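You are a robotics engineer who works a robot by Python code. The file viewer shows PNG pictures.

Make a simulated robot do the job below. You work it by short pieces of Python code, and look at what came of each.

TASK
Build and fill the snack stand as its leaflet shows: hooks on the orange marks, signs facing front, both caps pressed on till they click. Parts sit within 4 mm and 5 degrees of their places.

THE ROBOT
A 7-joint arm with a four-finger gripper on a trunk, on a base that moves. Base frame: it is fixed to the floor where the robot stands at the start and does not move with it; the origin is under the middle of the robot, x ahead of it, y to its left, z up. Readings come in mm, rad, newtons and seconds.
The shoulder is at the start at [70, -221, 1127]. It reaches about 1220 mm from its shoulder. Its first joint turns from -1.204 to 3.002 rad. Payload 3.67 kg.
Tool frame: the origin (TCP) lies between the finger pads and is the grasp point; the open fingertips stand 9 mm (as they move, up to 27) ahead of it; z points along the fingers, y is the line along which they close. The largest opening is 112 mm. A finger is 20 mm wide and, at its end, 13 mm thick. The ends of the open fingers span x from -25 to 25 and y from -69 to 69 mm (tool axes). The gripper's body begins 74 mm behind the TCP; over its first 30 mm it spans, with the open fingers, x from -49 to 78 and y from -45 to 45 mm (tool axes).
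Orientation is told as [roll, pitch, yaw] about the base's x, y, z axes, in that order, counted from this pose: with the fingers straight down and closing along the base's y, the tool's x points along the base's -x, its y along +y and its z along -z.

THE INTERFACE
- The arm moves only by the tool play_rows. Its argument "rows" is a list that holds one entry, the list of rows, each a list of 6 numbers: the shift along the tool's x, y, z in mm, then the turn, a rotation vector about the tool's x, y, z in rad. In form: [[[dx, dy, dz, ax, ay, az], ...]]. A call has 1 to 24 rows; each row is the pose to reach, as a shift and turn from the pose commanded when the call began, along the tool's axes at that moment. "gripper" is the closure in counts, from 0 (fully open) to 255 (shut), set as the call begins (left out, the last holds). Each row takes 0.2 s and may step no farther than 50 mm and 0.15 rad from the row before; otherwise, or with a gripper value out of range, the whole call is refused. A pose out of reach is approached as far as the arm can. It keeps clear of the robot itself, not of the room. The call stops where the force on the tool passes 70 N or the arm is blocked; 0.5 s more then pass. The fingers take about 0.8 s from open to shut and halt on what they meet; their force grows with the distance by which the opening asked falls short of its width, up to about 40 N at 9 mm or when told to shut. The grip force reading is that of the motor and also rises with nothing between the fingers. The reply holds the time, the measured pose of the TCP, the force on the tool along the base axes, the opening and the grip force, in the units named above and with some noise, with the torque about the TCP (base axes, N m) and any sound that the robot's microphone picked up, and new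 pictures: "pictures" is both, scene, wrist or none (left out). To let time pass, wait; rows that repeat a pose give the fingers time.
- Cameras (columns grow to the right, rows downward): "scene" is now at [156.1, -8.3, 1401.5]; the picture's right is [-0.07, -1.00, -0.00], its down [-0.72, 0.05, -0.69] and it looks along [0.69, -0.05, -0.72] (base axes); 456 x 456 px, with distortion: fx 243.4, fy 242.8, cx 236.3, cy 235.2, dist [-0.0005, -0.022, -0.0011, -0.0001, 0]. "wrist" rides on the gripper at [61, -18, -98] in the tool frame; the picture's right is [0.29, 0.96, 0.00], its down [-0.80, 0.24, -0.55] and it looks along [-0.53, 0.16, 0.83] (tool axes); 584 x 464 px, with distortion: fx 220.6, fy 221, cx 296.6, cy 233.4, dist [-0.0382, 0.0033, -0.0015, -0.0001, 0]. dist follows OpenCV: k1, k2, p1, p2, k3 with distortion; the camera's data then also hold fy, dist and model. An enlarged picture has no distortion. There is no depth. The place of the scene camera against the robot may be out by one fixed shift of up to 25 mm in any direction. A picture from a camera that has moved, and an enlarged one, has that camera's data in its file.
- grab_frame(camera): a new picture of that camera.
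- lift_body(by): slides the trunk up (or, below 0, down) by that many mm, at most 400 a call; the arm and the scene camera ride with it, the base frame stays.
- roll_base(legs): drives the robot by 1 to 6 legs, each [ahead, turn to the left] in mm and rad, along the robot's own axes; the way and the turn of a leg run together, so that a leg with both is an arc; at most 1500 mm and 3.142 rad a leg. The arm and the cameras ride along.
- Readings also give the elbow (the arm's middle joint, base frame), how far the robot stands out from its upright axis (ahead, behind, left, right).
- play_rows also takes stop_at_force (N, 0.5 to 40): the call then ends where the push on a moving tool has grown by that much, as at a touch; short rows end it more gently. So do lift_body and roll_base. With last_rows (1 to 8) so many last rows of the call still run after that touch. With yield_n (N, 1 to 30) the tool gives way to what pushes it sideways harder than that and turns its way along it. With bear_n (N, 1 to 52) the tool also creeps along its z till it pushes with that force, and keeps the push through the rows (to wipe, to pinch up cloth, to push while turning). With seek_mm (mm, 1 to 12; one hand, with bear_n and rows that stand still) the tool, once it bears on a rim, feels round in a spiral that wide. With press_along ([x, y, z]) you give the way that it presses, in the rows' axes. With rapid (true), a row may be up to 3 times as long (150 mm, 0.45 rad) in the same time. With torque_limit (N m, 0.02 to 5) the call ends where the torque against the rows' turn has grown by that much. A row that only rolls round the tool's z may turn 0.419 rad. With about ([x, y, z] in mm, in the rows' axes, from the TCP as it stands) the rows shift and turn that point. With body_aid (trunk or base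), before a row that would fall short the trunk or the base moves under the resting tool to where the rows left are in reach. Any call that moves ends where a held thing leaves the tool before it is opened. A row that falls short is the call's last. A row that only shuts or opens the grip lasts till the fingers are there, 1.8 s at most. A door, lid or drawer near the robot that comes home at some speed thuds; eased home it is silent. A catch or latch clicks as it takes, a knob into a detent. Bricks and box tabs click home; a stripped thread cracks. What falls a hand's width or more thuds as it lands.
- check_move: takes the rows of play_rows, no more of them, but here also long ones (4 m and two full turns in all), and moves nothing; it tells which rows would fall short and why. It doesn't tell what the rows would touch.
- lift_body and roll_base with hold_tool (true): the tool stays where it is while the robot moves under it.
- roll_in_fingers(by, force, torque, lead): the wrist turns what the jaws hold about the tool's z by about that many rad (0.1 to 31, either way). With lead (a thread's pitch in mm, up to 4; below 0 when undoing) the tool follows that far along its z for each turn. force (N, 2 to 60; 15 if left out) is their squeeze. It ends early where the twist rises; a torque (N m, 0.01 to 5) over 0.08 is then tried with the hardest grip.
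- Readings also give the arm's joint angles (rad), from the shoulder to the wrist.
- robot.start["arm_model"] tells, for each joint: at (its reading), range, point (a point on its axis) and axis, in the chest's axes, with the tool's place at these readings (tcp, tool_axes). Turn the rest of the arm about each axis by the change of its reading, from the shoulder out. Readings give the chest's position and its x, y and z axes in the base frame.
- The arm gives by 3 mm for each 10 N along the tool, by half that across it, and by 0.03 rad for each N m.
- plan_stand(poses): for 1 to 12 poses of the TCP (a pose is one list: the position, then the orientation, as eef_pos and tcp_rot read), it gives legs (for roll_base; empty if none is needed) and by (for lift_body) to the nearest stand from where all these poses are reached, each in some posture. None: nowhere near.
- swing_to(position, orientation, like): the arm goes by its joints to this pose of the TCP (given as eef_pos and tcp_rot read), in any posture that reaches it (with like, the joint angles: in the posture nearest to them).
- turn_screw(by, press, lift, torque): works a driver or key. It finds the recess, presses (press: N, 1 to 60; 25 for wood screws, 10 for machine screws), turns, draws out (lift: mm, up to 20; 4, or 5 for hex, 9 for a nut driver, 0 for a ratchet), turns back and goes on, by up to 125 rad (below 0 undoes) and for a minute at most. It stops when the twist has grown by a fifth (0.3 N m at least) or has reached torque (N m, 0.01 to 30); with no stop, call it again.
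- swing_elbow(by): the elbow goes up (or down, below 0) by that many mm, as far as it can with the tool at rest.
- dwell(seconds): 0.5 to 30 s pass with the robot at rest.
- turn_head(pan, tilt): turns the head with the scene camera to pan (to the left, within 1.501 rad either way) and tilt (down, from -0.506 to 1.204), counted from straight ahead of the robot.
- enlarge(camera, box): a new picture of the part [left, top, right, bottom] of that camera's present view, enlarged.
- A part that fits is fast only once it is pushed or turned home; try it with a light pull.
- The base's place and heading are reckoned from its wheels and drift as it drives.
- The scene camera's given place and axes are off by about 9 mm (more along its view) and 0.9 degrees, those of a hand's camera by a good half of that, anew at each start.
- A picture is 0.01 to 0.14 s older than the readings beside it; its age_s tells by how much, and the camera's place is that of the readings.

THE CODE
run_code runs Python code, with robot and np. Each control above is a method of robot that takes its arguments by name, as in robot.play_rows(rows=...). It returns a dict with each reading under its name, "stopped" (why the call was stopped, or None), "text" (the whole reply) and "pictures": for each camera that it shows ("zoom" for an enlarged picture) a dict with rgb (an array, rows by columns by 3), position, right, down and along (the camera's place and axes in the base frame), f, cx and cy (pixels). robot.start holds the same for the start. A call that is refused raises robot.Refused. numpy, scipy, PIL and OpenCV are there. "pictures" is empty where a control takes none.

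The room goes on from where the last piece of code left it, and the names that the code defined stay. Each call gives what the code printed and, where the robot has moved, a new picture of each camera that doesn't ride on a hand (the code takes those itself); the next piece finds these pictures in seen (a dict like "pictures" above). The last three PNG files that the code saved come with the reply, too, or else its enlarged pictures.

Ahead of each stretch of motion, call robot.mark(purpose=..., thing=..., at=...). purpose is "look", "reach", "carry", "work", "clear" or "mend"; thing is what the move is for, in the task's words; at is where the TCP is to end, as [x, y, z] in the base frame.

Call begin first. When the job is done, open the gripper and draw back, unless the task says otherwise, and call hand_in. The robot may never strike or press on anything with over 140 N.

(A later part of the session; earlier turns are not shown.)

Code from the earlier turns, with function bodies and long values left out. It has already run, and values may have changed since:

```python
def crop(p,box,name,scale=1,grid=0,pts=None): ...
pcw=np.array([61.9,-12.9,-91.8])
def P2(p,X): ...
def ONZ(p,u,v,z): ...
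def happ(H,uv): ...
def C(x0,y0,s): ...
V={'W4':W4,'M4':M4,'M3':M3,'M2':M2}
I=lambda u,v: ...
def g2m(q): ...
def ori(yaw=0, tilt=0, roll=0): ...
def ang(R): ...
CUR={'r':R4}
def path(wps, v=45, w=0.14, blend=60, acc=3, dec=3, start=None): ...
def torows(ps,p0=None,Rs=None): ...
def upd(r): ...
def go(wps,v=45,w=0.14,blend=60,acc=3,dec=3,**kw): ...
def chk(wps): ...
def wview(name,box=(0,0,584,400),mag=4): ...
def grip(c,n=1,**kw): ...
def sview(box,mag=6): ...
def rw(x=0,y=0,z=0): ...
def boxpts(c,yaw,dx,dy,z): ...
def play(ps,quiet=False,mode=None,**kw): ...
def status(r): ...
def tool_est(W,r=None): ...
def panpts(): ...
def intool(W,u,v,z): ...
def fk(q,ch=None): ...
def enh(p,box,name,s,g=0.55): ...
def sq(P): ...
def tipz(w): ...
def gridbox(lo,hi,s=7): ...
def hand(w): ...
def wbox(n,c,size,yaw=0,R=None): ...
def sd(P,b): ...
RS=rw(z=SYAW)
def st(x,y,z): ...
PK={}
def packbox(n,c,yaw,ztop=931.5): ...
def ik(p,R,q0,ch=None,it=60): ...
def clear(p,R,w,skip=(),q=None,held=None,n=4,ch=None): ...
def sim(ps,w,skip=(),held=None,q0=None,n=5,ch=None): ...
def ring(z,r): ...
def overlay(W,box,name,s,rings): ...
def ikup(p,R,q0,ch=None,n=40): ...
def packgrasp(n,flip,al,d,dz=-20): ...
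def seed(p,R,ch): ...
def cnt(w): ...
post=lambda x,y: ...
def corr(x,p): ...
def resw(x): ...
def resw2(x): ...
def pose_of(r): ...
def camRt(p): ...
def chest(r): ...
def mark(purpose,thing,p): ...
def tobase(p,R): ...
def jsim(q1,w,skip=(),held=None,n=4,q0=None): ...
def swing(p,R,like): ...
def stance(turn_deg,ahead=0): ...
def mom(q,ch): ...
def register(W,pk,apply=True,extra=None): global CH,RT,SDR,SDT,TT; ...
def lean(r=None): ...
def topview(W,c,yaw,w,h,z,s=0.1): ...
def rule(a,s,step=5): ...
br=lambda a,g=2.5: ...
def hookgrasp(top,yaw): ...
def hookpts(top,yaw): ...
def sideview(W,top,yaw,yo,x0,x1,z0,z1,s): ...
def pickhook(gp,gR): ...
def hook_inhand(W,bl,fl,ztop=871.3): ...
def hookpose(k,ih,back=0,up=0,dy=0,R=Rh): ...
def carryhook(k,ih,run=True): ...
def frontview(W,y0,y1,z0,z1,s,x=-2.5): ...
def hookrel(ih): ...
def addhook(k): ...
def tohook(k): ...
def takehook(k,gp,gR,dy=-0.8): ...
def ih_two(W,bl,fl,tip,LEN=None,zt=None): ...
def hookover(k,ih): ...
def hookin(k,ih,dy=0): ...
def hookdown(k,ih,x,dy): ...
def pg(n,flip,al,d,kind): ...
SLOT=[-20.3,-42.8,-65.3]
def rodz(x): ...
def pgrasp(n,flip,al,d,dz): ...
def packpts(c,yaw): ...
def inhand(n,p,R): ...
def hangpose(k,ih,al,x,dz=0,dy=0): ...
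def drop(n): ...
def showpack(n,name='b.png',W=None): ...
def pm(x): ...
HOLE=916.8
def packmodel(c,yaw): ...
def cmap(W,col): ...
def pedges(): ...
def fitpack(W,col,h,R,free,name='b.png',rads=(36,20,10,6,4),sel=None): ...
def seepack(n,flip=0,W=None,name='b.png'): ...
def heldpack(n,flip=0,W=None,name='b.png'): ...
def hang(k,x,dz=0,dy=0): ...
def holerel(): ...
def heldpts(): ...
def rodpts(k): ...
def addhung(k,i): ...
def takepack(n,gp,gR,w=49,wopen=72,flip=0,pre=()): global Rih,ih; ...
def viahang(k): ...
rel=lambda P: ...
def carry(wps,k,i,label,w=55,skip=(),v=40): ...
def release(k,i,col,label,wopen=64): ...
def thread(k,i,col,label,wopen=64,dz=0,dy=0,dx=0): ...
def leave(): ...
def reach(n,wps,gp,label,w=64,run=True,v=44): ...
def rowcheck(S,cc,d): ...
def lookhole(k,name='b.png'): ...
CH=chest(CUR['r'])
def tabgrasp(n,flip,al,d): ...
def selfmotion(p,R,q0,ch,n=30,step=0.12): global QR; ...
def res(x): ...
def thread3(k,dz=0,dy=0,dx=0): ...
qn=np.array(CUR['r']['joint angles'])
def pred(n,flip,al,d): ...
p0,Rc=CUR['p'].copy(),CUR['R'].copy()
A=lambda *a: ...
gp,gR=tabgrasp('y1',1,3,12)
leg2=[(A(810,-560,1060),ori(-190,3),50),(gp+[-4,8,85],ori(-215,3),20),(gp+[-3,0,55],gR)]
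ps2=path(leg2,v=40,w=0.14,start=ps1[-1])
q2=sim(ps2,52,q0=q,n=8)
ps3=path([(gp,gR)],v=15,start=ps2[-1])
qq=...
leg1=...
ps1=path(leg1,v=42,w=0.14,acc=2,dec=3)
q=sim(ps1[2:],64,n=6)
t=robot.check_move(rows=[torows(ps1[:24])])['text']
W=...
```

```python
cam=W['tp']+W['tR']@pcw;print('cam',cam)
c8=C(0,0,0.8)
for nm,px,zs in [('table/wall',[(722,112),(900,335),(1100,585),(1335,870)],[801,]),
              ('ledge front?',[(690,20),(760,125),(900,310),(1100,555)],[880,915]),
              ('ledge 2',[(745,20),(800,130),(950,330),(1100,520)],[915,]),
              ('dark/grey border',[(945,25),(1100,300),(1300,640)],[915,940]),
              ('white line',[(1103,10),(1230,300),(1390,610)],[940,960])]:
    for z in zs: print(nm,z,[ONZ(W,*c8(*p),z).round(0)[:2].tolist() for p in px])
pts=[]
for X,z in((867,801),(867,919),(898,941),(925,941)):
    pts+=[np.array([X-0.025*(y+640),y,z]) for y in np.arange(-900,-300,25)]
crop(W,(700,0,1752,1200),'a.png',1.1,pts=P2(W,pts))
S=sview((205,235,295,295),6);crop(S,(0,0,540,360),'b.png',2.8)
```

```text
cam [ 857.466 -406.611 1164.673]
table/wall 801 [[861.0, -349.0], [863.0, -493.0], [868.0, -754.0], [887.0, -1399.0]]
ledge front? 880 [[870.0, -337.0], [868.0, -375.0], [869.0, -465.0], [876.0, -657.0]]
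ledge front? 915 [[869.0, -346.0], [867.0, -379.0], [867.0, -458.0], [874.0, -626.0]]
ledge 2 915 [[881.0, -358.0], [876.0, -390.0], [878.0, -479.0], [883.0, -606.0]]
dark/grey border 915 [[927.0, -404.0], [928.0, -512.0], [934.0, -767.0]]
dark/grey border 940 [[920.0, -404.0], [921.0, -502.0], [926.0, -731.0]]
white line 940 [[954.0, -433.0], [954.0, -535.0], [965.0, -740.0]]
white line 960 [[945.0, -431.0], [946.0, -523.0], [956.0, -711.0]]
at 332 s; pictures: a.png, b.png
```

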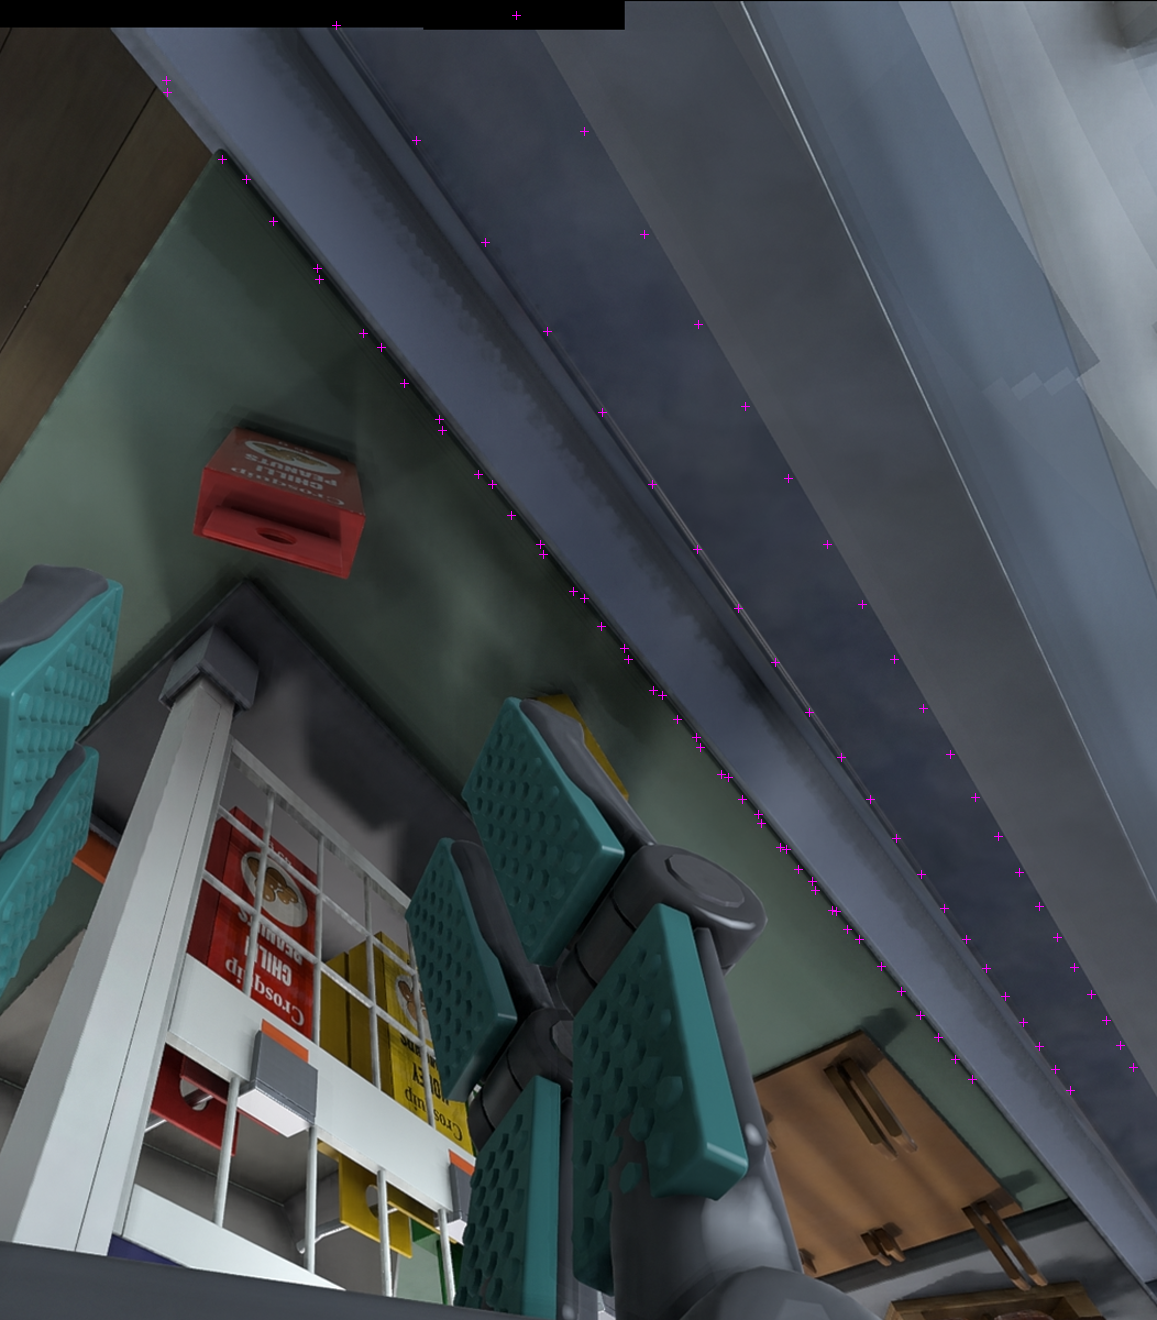

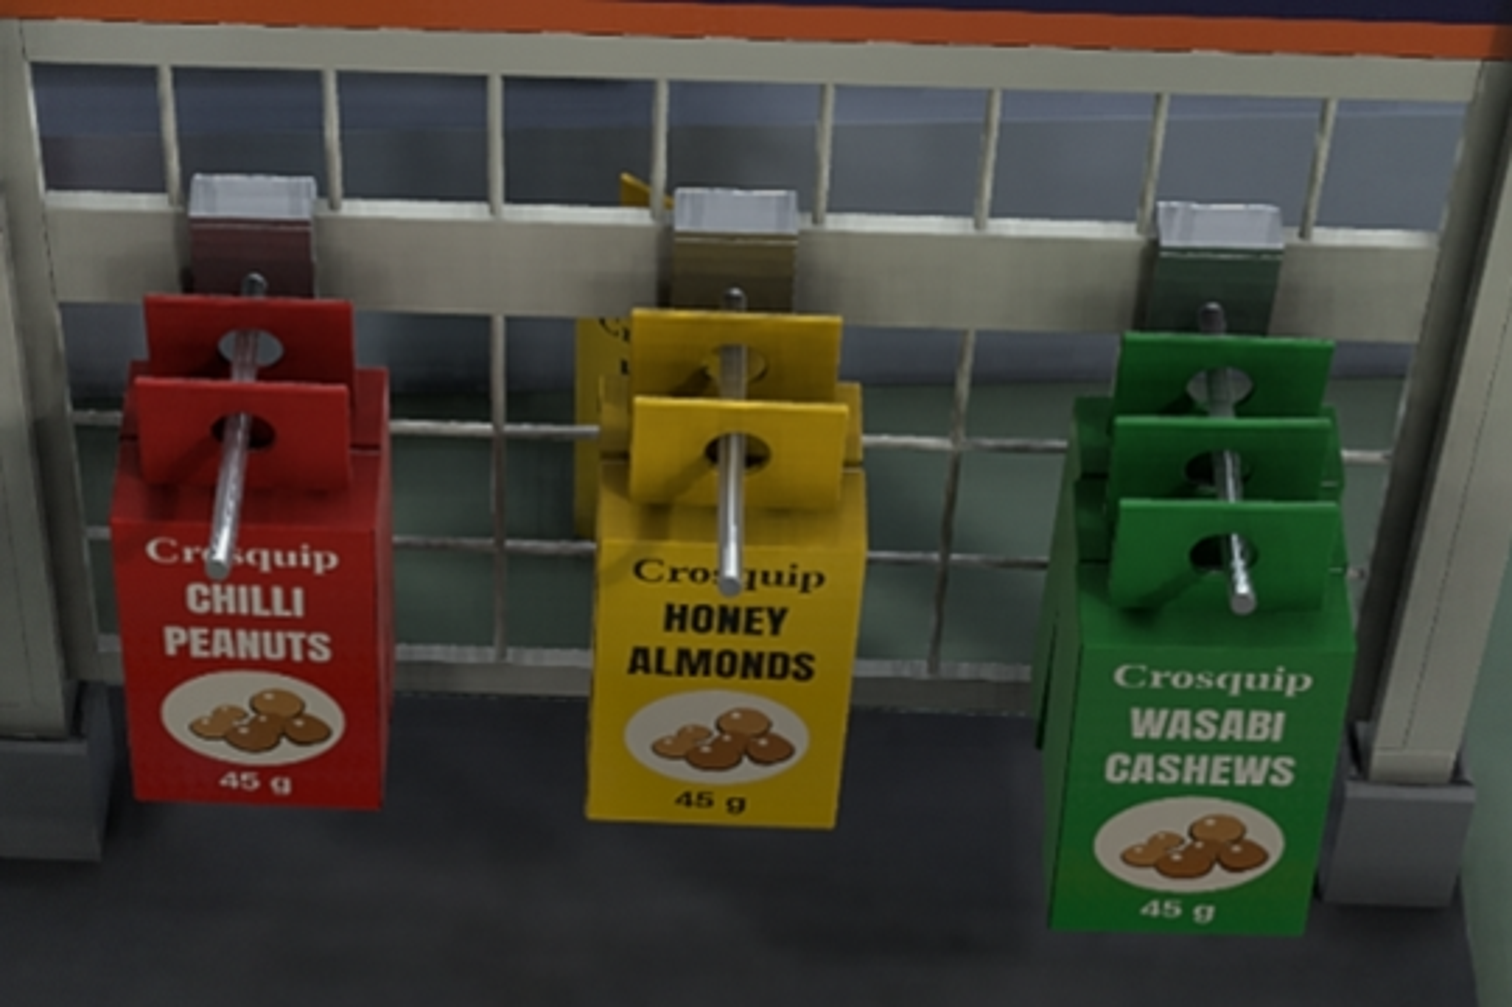

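```python
rowcheck(S,C(0,0,2.8),{'R':((1158,202),(1279,206),((1126,333),(1334,341)),((1116,417),(1332,422)),((1120,499),(1339,504))),
 'M':((676,188),(796,191),((632,309),(841,317)),((634,397),(848,405))),'L':((193,175),(315,178),((146,294),(352,301)),((136,378),(349,385)))})
gp,gR=tabgrasp('y1',1,3,12)
leg2=[(A(800,-530,1062),ori(-180,3),40),(gp+[-12,22,100],ori(-211,3),25),(gp+[-6,2,58],gR)]
ps2=path(leg2,v=36,w=0.13,dec=3);q2=sim(ps2,52,n=8);print(mom(q2,CH))
ps3=path([(gp,gR)],v=25,start=ps2[-1])
print(robot.check_move(rows=[torows(ps2+ps3)])['text'])
```

```text
R x, dy, yaw [(-21.0, -1.6, -0.7), (-44.0, 1.6, 0.7), (-65.9, 2.3, 0.7)]
M x, dy, yaw [(-18.6, -0.6, -0.7), (-43.2, -1.6, -0.5)]
L x, dy, yaw [(-18.0, -0.5, -0.3), (-41.7, -1.4, -0.1)]
12 rows; ik err 0.1 q [2.11 0.38 0.08 1.61 2.71 0.55 1.16] [(19.0, 'cam', 'glass', 11), (26.2, 'body', 'capL', 1), (28.9, 'body', 'postL', 2), (30.2, 'finger', 'y1t', 11), (37.0, 'body', 'grid', 2), (42.2, 'finger', 'wall', 11), (42.3, 'finger', 'postL', 2), (42.8, 'knuckle', 'postL', 2)]
[509.738 356.311]
every row is in reach
at 332 s; pictures: scene
```

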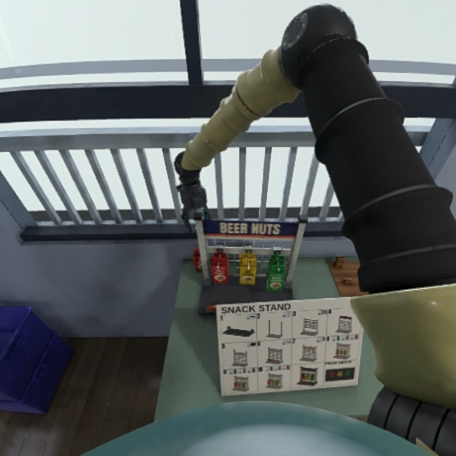

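```python
r=play(ps2,gripper=cnt(53));print(r['joint angles'],lean())
W=seepack('y1',1)
W2=wview('y1hov',(0,0,584,464),3)
pts=[]
for X,z in((867,801),(867,919),(898,941),(925,941)):
    pts+=[np.array([X-0.025*(y+640),y,z]) for y in np.arange(-800,-500,15)]
crop(W2,(0,0,1752,1392),'a.png',0.8,pts=P2(W2,pts))
```

```text
t=334.6 p [ 811.8 -640.8  986. ] ypr [143.13   3.27  -0.24] F [-0.9  0.6 -0.5] T [-0.01 -0.04  0.02] w 53.6 gf 0.1 stop: None {}
[2.091, 0.483, 0.194, 1.613, 2.468, 0.609, 1.326] 0.01
fit: 59/78 pts, med 0.47 px, >2px 3; shift [1.3 0.9 0. ] ypr [142.6  -0.3  -0.2]
y1 (array([ 808.557, -634.974,  931.6  ]), np.float64(-37.4468366223787))
at 335 s; pictures: scene, b.png, a.png
```

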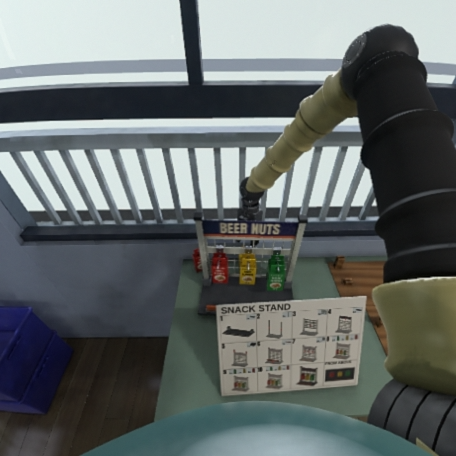

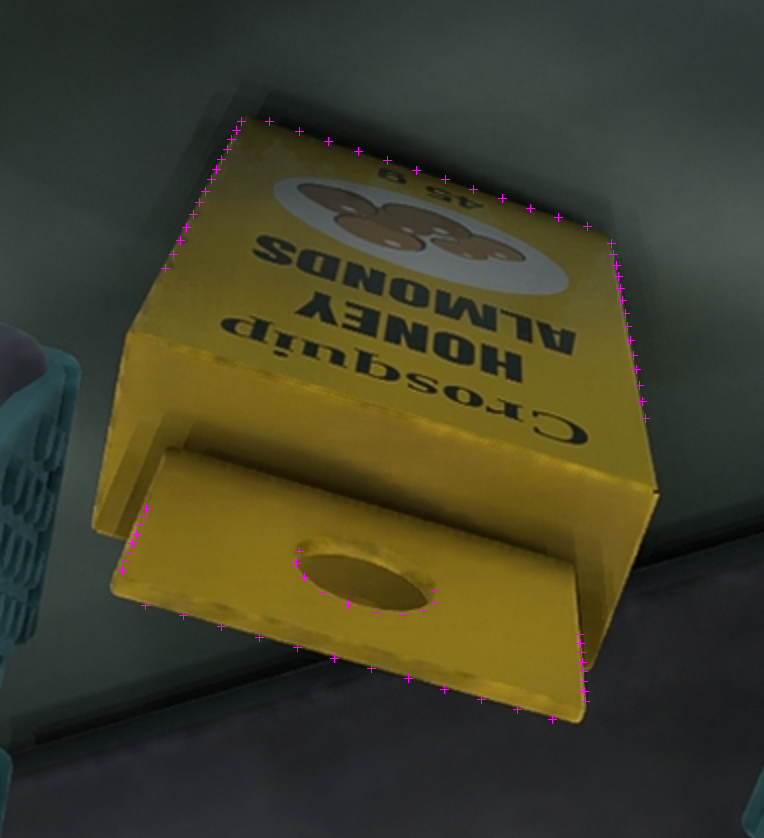

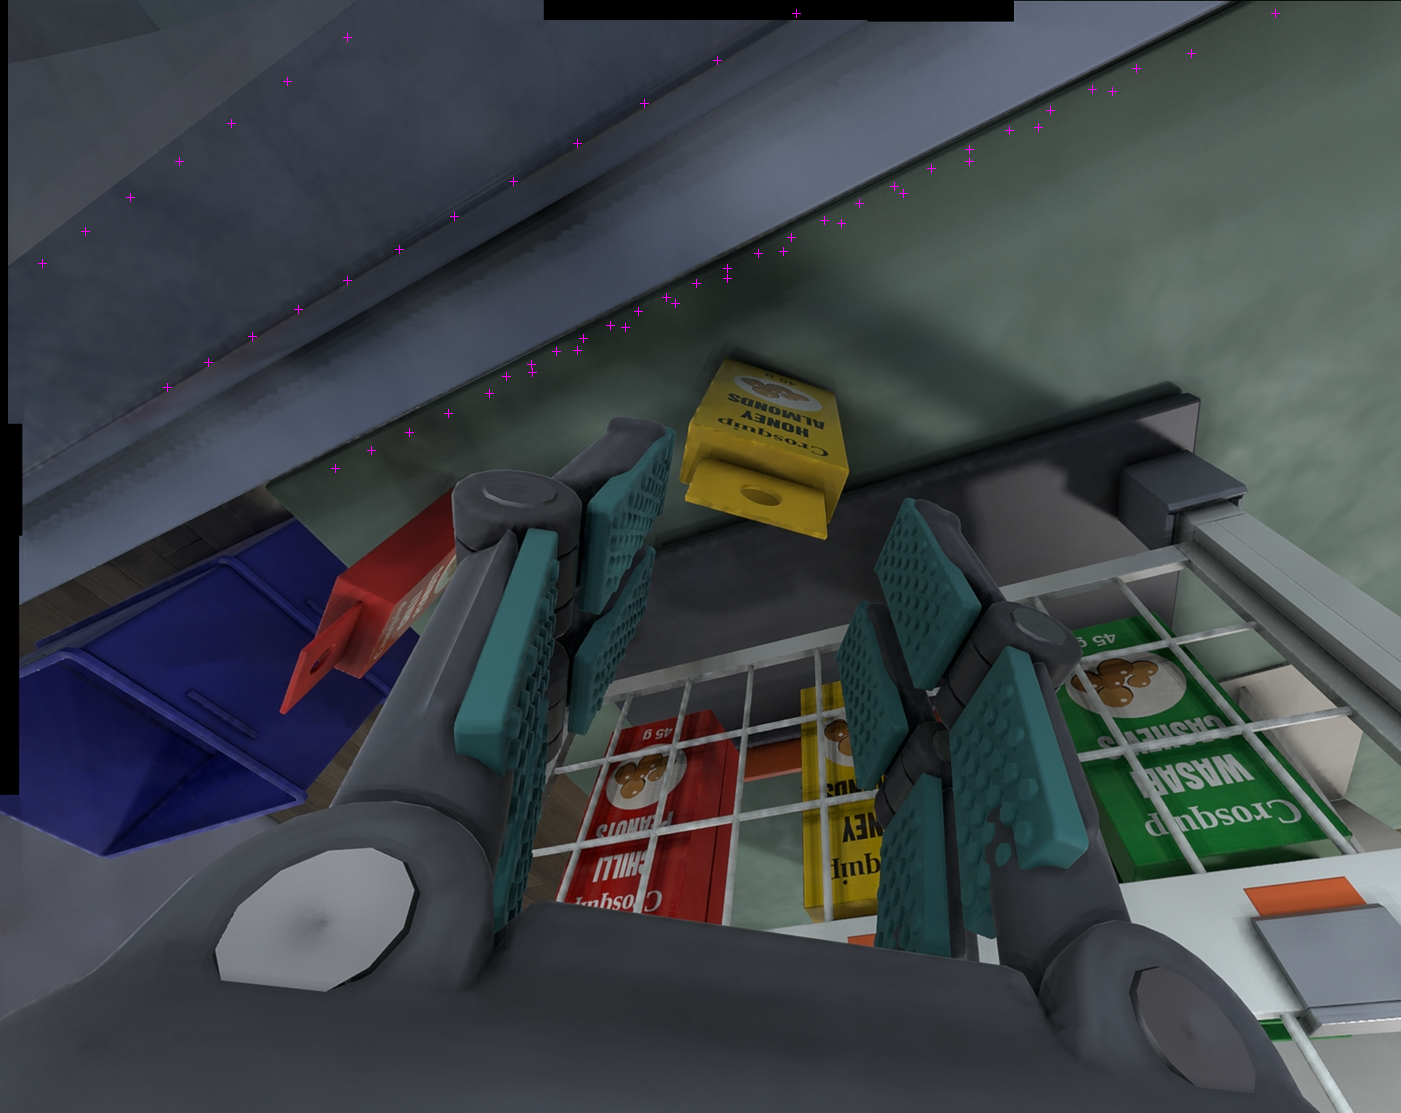

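```python
def updw(n):
    c,y=PK[n];wbox(n,[c[0],c[1],850.4],[21.8,55,98.8],y);wbox(n+'t',[c[0],c[1],915.7],[2,43.5,32],y)
updw('y1')
gp,gR=tabgrasp('y1',1,3,11.5);print(gp,clear(gp,gR,53.6,n=6))
ps=path([(gp+[0,0,38],gR,8),(gp,gR)],v=10,acc=1,dec=2);sim(ps,53.6)
r=play(ps,stop_at_force=4)
W=wview(None,(100,0,500,420));crop(W,(0,0,1600,1680),'a.png',0.7)
```

```text
[ 817.687 -641.966  928.602] [(4.0, 'finger', 'y1'), (5.0, 'finger', 'y1t'), (5.3, 'finger', 'wall'), (12.4, 'cam', 'glass'), (15.0, 'knuckle', 'y1t'), (19.1, 'knuckle', 'wall')]
7 rows; ik err 0.1 q [1.99 0.47 0.21 1.55 2.47 0.57 1.33] [(4.0, 'finger', 'y1', 6), (5.0, 'finger', 'y1t', 3), (5.3, 'finger', 'wall', 6), (12.4, 'cam', 'glass', 2), (15.0, 'knuckle', 'y1t', 6)]
t=338.1 p [ 817.4 -641.3  928.7] ypr [142.64   2.95   0.22] F [-0.6  0.6  0.3] T [0.05 0.01 0.  ] w 53.6 gf 0.0 stop: None {}
at 338 s; pictures: scene, a.png
```

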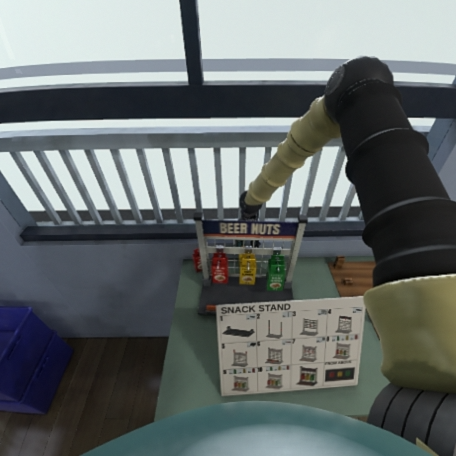

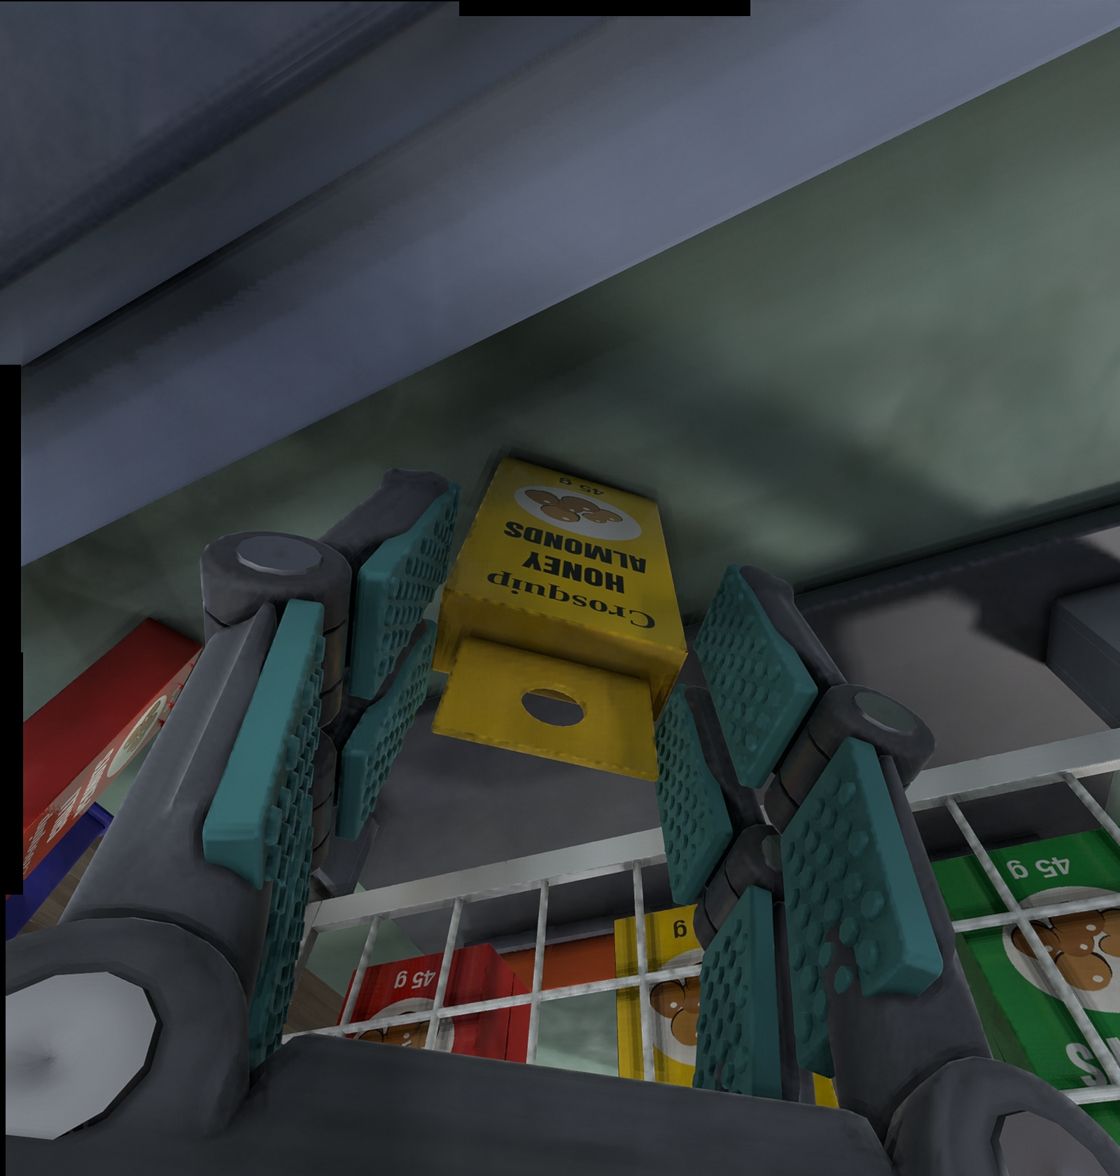

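```python
r=grip(cnt(38));ih,Rih=heldpack('y1',1)
```

```text
t=338.6 p [ 816.9 -641.7  928.5] ypr [142.66   3.07   0.25] F [-0.6 -0.1  0.9] T [-0.    0.01 -0.05] w 43.2 gf 20.5 stop: None {'mean force': [0.05, -0.01, 0.29]}
fit: 68/78 pts, med 0.42 px, >2px 8; shift [-0.6 -0.4 -1.3] ypr [142.5  -0.3  -0.5]
in hand [-10.3   0.4  13.6] tool ypr for upright [-2.   3.4  0.8]
at 339 s; pictures: scene, b.png
```

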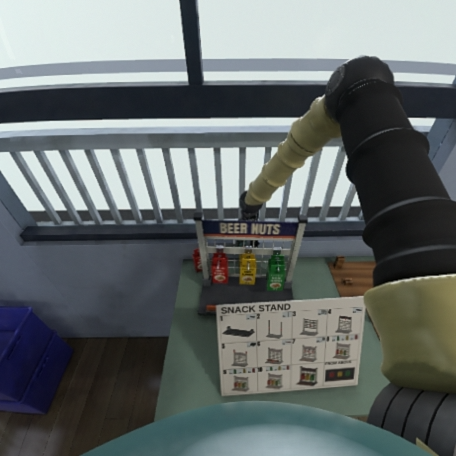

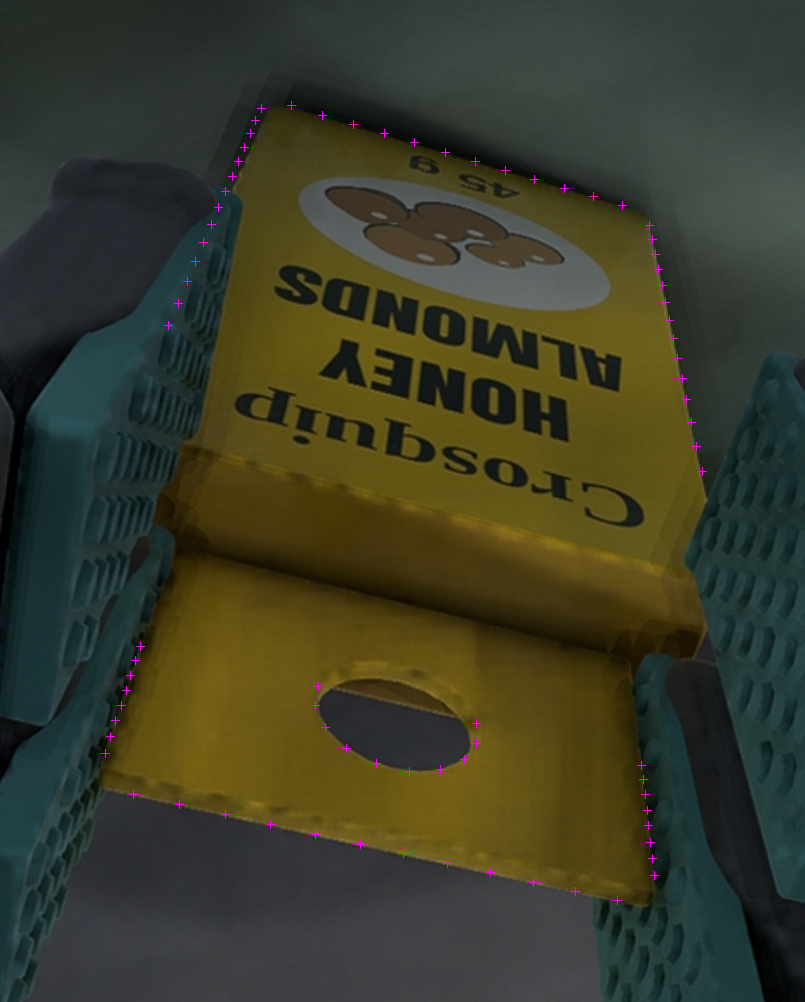

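```python
drop('y1')
p0,Rc=CUR['p'].copy(),CUR['R'].copy()
e,eR=hang('M',-103,0,1.0);print(e,ang(eR))
legA=[(p0+[-5,1,55],Rc,25),(A(801,-590,1075),ori(-198,3),40),(A(802,-500,1092),ori(-168,3),40),(A(800,-400,1092),ori(-135,3),50),(A(715,-362,1088),ori(-100,3))]
psA=path(legA,v=42,w=0.135,acc=2,dec=3);q=sim(psA,43,held=heldpts(),skip=('held:table',),n=7)
print(robot.check_move(rows=[torows(psA[:24])])['text'])
legB=[(A(612,-410,1080),ori(-62,3),55),(A(574,-520,1062),ori(-25,3),50),(e+[-14,45,14],ori(-5,3.3),25),(e,eR)]
psB=path(legB,v=38,w=0.135,acc=2,dec=4,start=psA[-1]);q2=sim(psB,43,held=heldpts(),skip=('held:table',),n=7,q0=q)
```

```text
[ 594.245 -635.084 1028.819] [-1.974  3.388  0.782]
18 rows; ik err 0.1 q [ 2.03  0.31  0.7   1.59  2.11  0.97 -0.07] [(12.2, 'finger', 'wall', 0), (14.6, 'cam', 'glass', 0), (23.2, 'body', 'capL', 9), (27.4, 'body', 'postL', 9), (30.9, 'held', 'r1t', 12), (33.8, 'held', 'wall', 0), (35.0, 'held', 'base', 0)]
every row is in reach
16 rows; ik err 0.1 q [ 2.2   0.79  0.44  2.22  1.48  0.8  -1.45] [(11.3, 'finger', 'hookM', 14), (12.3, 'held', 'hookM', 15), (18.5, 'finger', 'hookL', 11), (21.6, 'held', 'hookL', 11), (31.9, 'knuckle', 'hookM', 14), (35.8, 'finger', 'pM1', 15), (35.9, 'body', 'capL', 2)]
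at 339 s; pictures: scene
```

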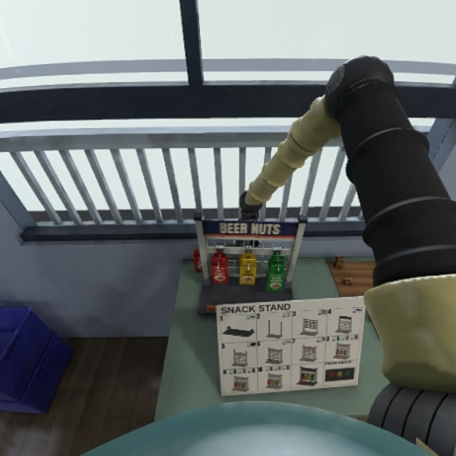

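```python
legA=[(p0+[-5,1,55],Rc,25),(A(802,-590,1075),ori(-198,3),40),(A(805,-500,1092),ori(-168,3),40),(A(803,-400,1092),ori(-135,3),50),(A(715,-360,1088),ori(-100,3))]
psA=path(legA,v=38,w=0.13,acc=2,dec=2)
mark('carry','yellow packet, row 3',hang('M',SLOT[2],-4)[0])
r=play(psA);print(r['joint angles'],lean())
if not r['stopped']:
    W=wview(None,(100,0,500,420));h,R=fitpack(W,'y',CUR['p']+CUR['R']@ih,CUR['R']@Rih,[3,3,3,3,3,3],'a.png')
    print((W['tR'].T@(h-W['tp'])).round(1),ang(RS@(W['tR'].T@R).T).round(1))
```

```text
t=342.9 p [ 712.7 -360.1 1088.4] ypr [-99.74   3.09  -0.04] F [-0.4 -0.1 -0.6] T [-0.02 -0.01  0.  ] w 43.2 gf 19.4 stop: None {}
[2.032, 0.304, 0.702, 1.595, 2.108, 0.969, -0.073] 0.02
fit: 70/78 pts, med 0.45 px, >2px 3; shift [ 0.1 -0.6 -0.6] ypr [-99.8  -0.3  -0.6]
[-10.8   0.5  14.2] [-2.1  3.4  0.6]
at 343 s; pictures: scene, a.png
```

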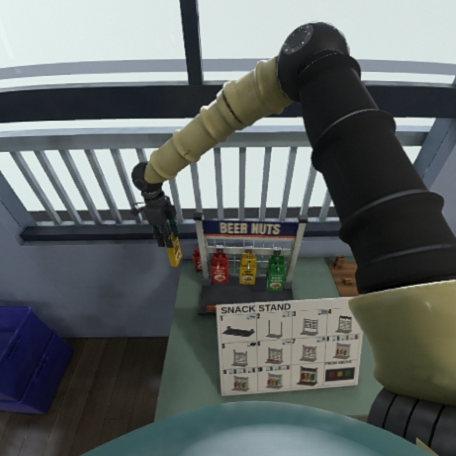

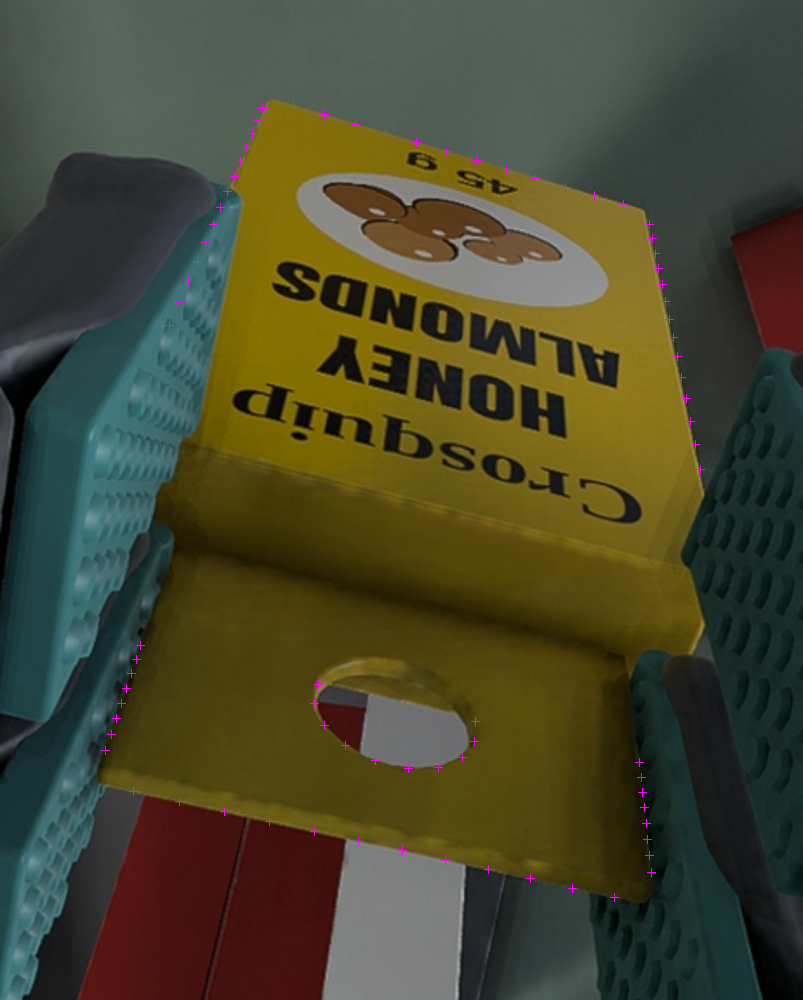

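```python
ih=np.array([-10.55,0.45,13.9])
e,eR=hang('M',-102,0,1.0)
legB=[(A(610,-408,1080),ori(-62,3),55),(A(570,-520,1062),ori(-25,3),50),(e+[-18,42,14],ori(-5,3.3),22),(e,eR)]
W=carry(legB,'M',2,'yellow packet, row 3',w=43,v=36)
```

```text
16 rows; ik err 0.1 q [ 2.2   0.79  0.44  2.22  1.48  0.8  -1.45] [(11.8, 'held', 'hookM', 15), (12.0, 'finger', 'hookM', 14), (21.4, 'finger', 'hookL', 11), (24.8, 'held', 'hookL', 11), (32.4, 'knuckle', 'hookM', 14), (35.2, 'finger', 'pM1', 15)]
every row is in reach
t=346.4 p [ 594.5 -636.6 1028.5] ypr [-2.07  3.18  0.53] F [-0.4 -0.6 -0.5] T [-0.01  0.01 -0.01] w 43.2 gf 19.4 stop: None {}
[2.204, 0.775, 0.424, 2.213, 1.492, 0.784, -1.454] 0.05
hole [-102.5    0.1 1015.2]
at 346 s; pictures: scene, b.png
```

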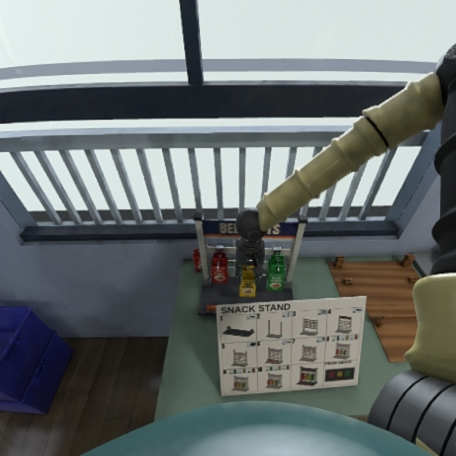

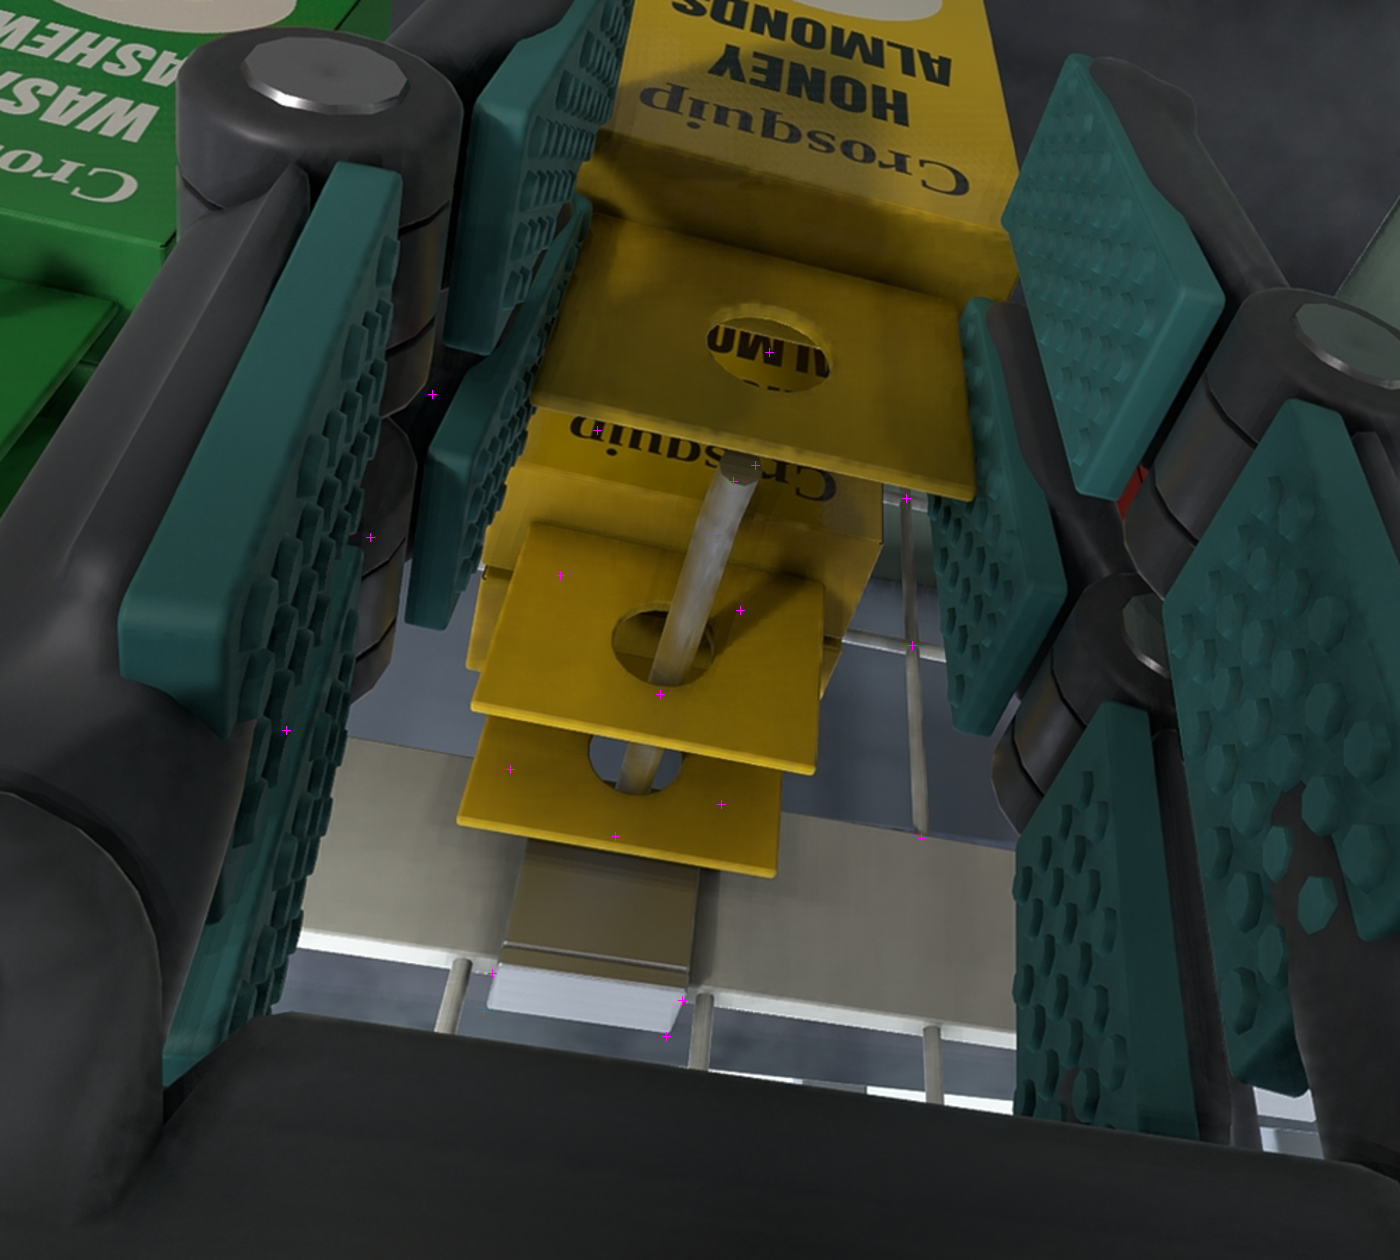

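```python
r,W=thread3('M',dz=-1.0,dy=0.2,dx=0.4)
```

```text
t=348.7 p [ 632.5 -636.4 1021.8] ypr [-2.13  3.66  1.01] F [-0.4  0.1  0. ] T [0.01 0.02 0.01] w 43.2 gf 19.5 stop: None {}
hole [ -64.3    1.8 1008.7]
at 349 s; pictures: scene, b.png
```

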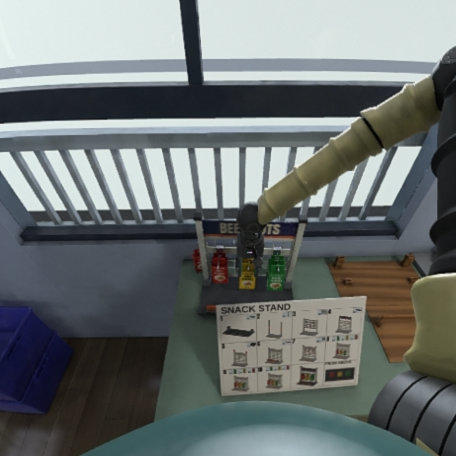

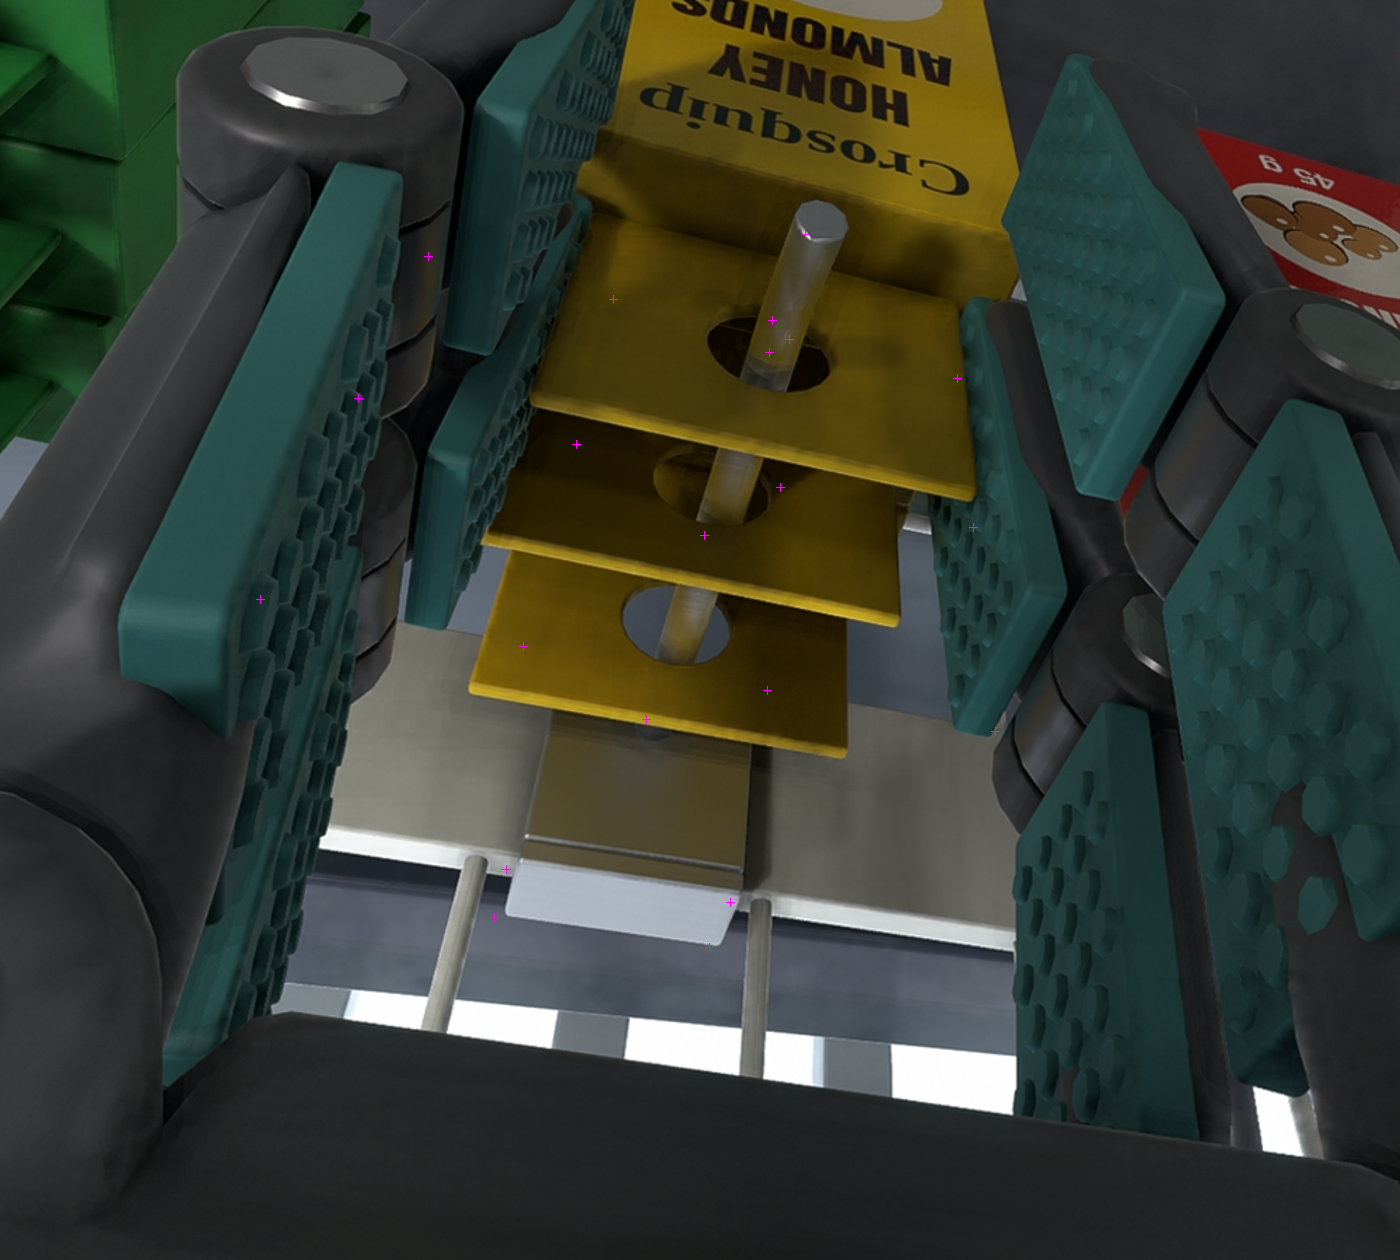

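```python
def spacing(W,L):
    cc=W['cc'];cam=W['tp']+W['tR']@pcw
    for nm,(a,b),z,wd in L:
        A_=ONZ(W,*cc(*a),z);B_=ONZ(W,*cc(*b),z);w_=np.linalg.norm(A_-B_);m=(A_+B_)/2
        print(nm,rel(m).round(1),'width',w_.round(1),'by width',rel(cam+(m-cam)*wd/w_).round(1))
spacing(W,[('held',((531,401),(974,495)),1023.6,44.1),('row2',((482,541),(897,623)),1022.2,44.1),('row1',((470,689),(847,753)),1022.2,44.1),('hook',((519,860),(741,891)),1034.6,26)])
```

```text
held [ -64.3    1.7 1023.6] width 43.1 by width [ -62.5    2.  1021.7]
row2 [ -42.5    0.1 1022.2] width 44.8 by width [ -44.    -0.1 1023.5]
row1 [ -17.7    1.5 1022.2] width 44.9 by width [ -20.     1.3 1023.8]
hook [  -5.4    1.7 1034.6] width 25.8 by width [  -4.4    1.8 1034.1]
at 349 s; pictures: none, as the robot has not moved
```

```python
release('M',2,'y','yellow packet, row 3',wopen=53)
p0,Rc=CUR['p'].copy(),CUR['R'].copy()
Wp=V['r1pass'];c,y=PK['r1'];h,R=fitpack(Wp,'r',np.array([c[0],c[1],HOLE]),rw(z=y+180),[5,5,0.3,0.05,0.05,6],'c.png');print(h)
gp,gR=tabgrasp('r1',1,3,11.5)
leg=[(p0+[-3,0,42],Rc,14),(p0+[-42,25,62],ori(-8,3),25),(A(585,-520,1085),ori(-38,3),50),(A(615,-415,1078),ori(-68,3),55),(A(705,-360,1060),ori(-100,3),50),(A(795,-385,1025),ori(-135,3),30),(gp+[-3,2,58],gR)]
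ps1=path(leg,v=42,w=0.14,acc=2,dec=3);q=sim(ps1,53,n=10);print(len(ps1),mom(q,CH))
print(robot.check_move(rows=[torows(ps1[:24])])['text'])
ps3=path([(gp,gR)],v=15,start=ps1[-1]);q3=sim(ps3,53,q0=q,n=8)
```

```text
t=349.4 p [ 632.6 -637.  1022.2] ypr [-1.58  3.63  0.98] F [-1.6 -0.6 -0.8] T [ 0.04  0.   -0.01] w 53.5 gf 0.0 stop: None {'mean force': [-0.49, -0.07, 0.1]}
fit: 51/78 pts, med 0.02 px, >2px 0; shift [-1.5  0.2  0.9] ypr [-1.8 -2.2 -0.3]
hangs at [ -66.4    0.7 1008.6] rel ypr [ 0.3 -2.2 -0.3]
fit: 33/78 pts, med 0.16 px, >2px 5; shift [-0.3 -0.6  0. ] ypr [-150.3   -0.    -0. ]
[ 802.491 -440.265  916.834]
22 rows; ik err 0.1 q [1.92 0.3  0.51 1.39 2.3  0.84 0.49] [(3.7, 'finger', 'pM2t', 0), (7.4, 'finger', 'pM1t', 0), (22.8, 'finger', 'hookM', 0), (25.0, 'finger', 'pM2', 0), (26.4, 'finger', 'pM1', 0), (28.6, 'cam', 'glass', 21), (29.2, 'finger', 'pM0t', 0), (30.3, 'finger', 'r1t', 21), (35.1, 'body', 'capL', 11), (38.3, 'body', 'postL', 11)]
22 [563.169 259.27 ]
every row is in reach
6 rows; ik err 0.2 q [1.83 0.29 0.5  1.33 2.29 0.8  0.48] [(2.2, 'finger', 'r1', 5), (3.7, 'finger', 'r1t', 2), (8.8, 'finger', 'wall', 5), (15.0, 'knuckle', 'r1t', 5), (20.0, 'knuckle', 'wall', 5), (25.2, 'forearm', 'capL', 5), (25.9, 'cam', 'glass', 4), (43.0, 'finger', 'sill', 1)]
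at 349 s; pictures: scene, a.png, c.png
```

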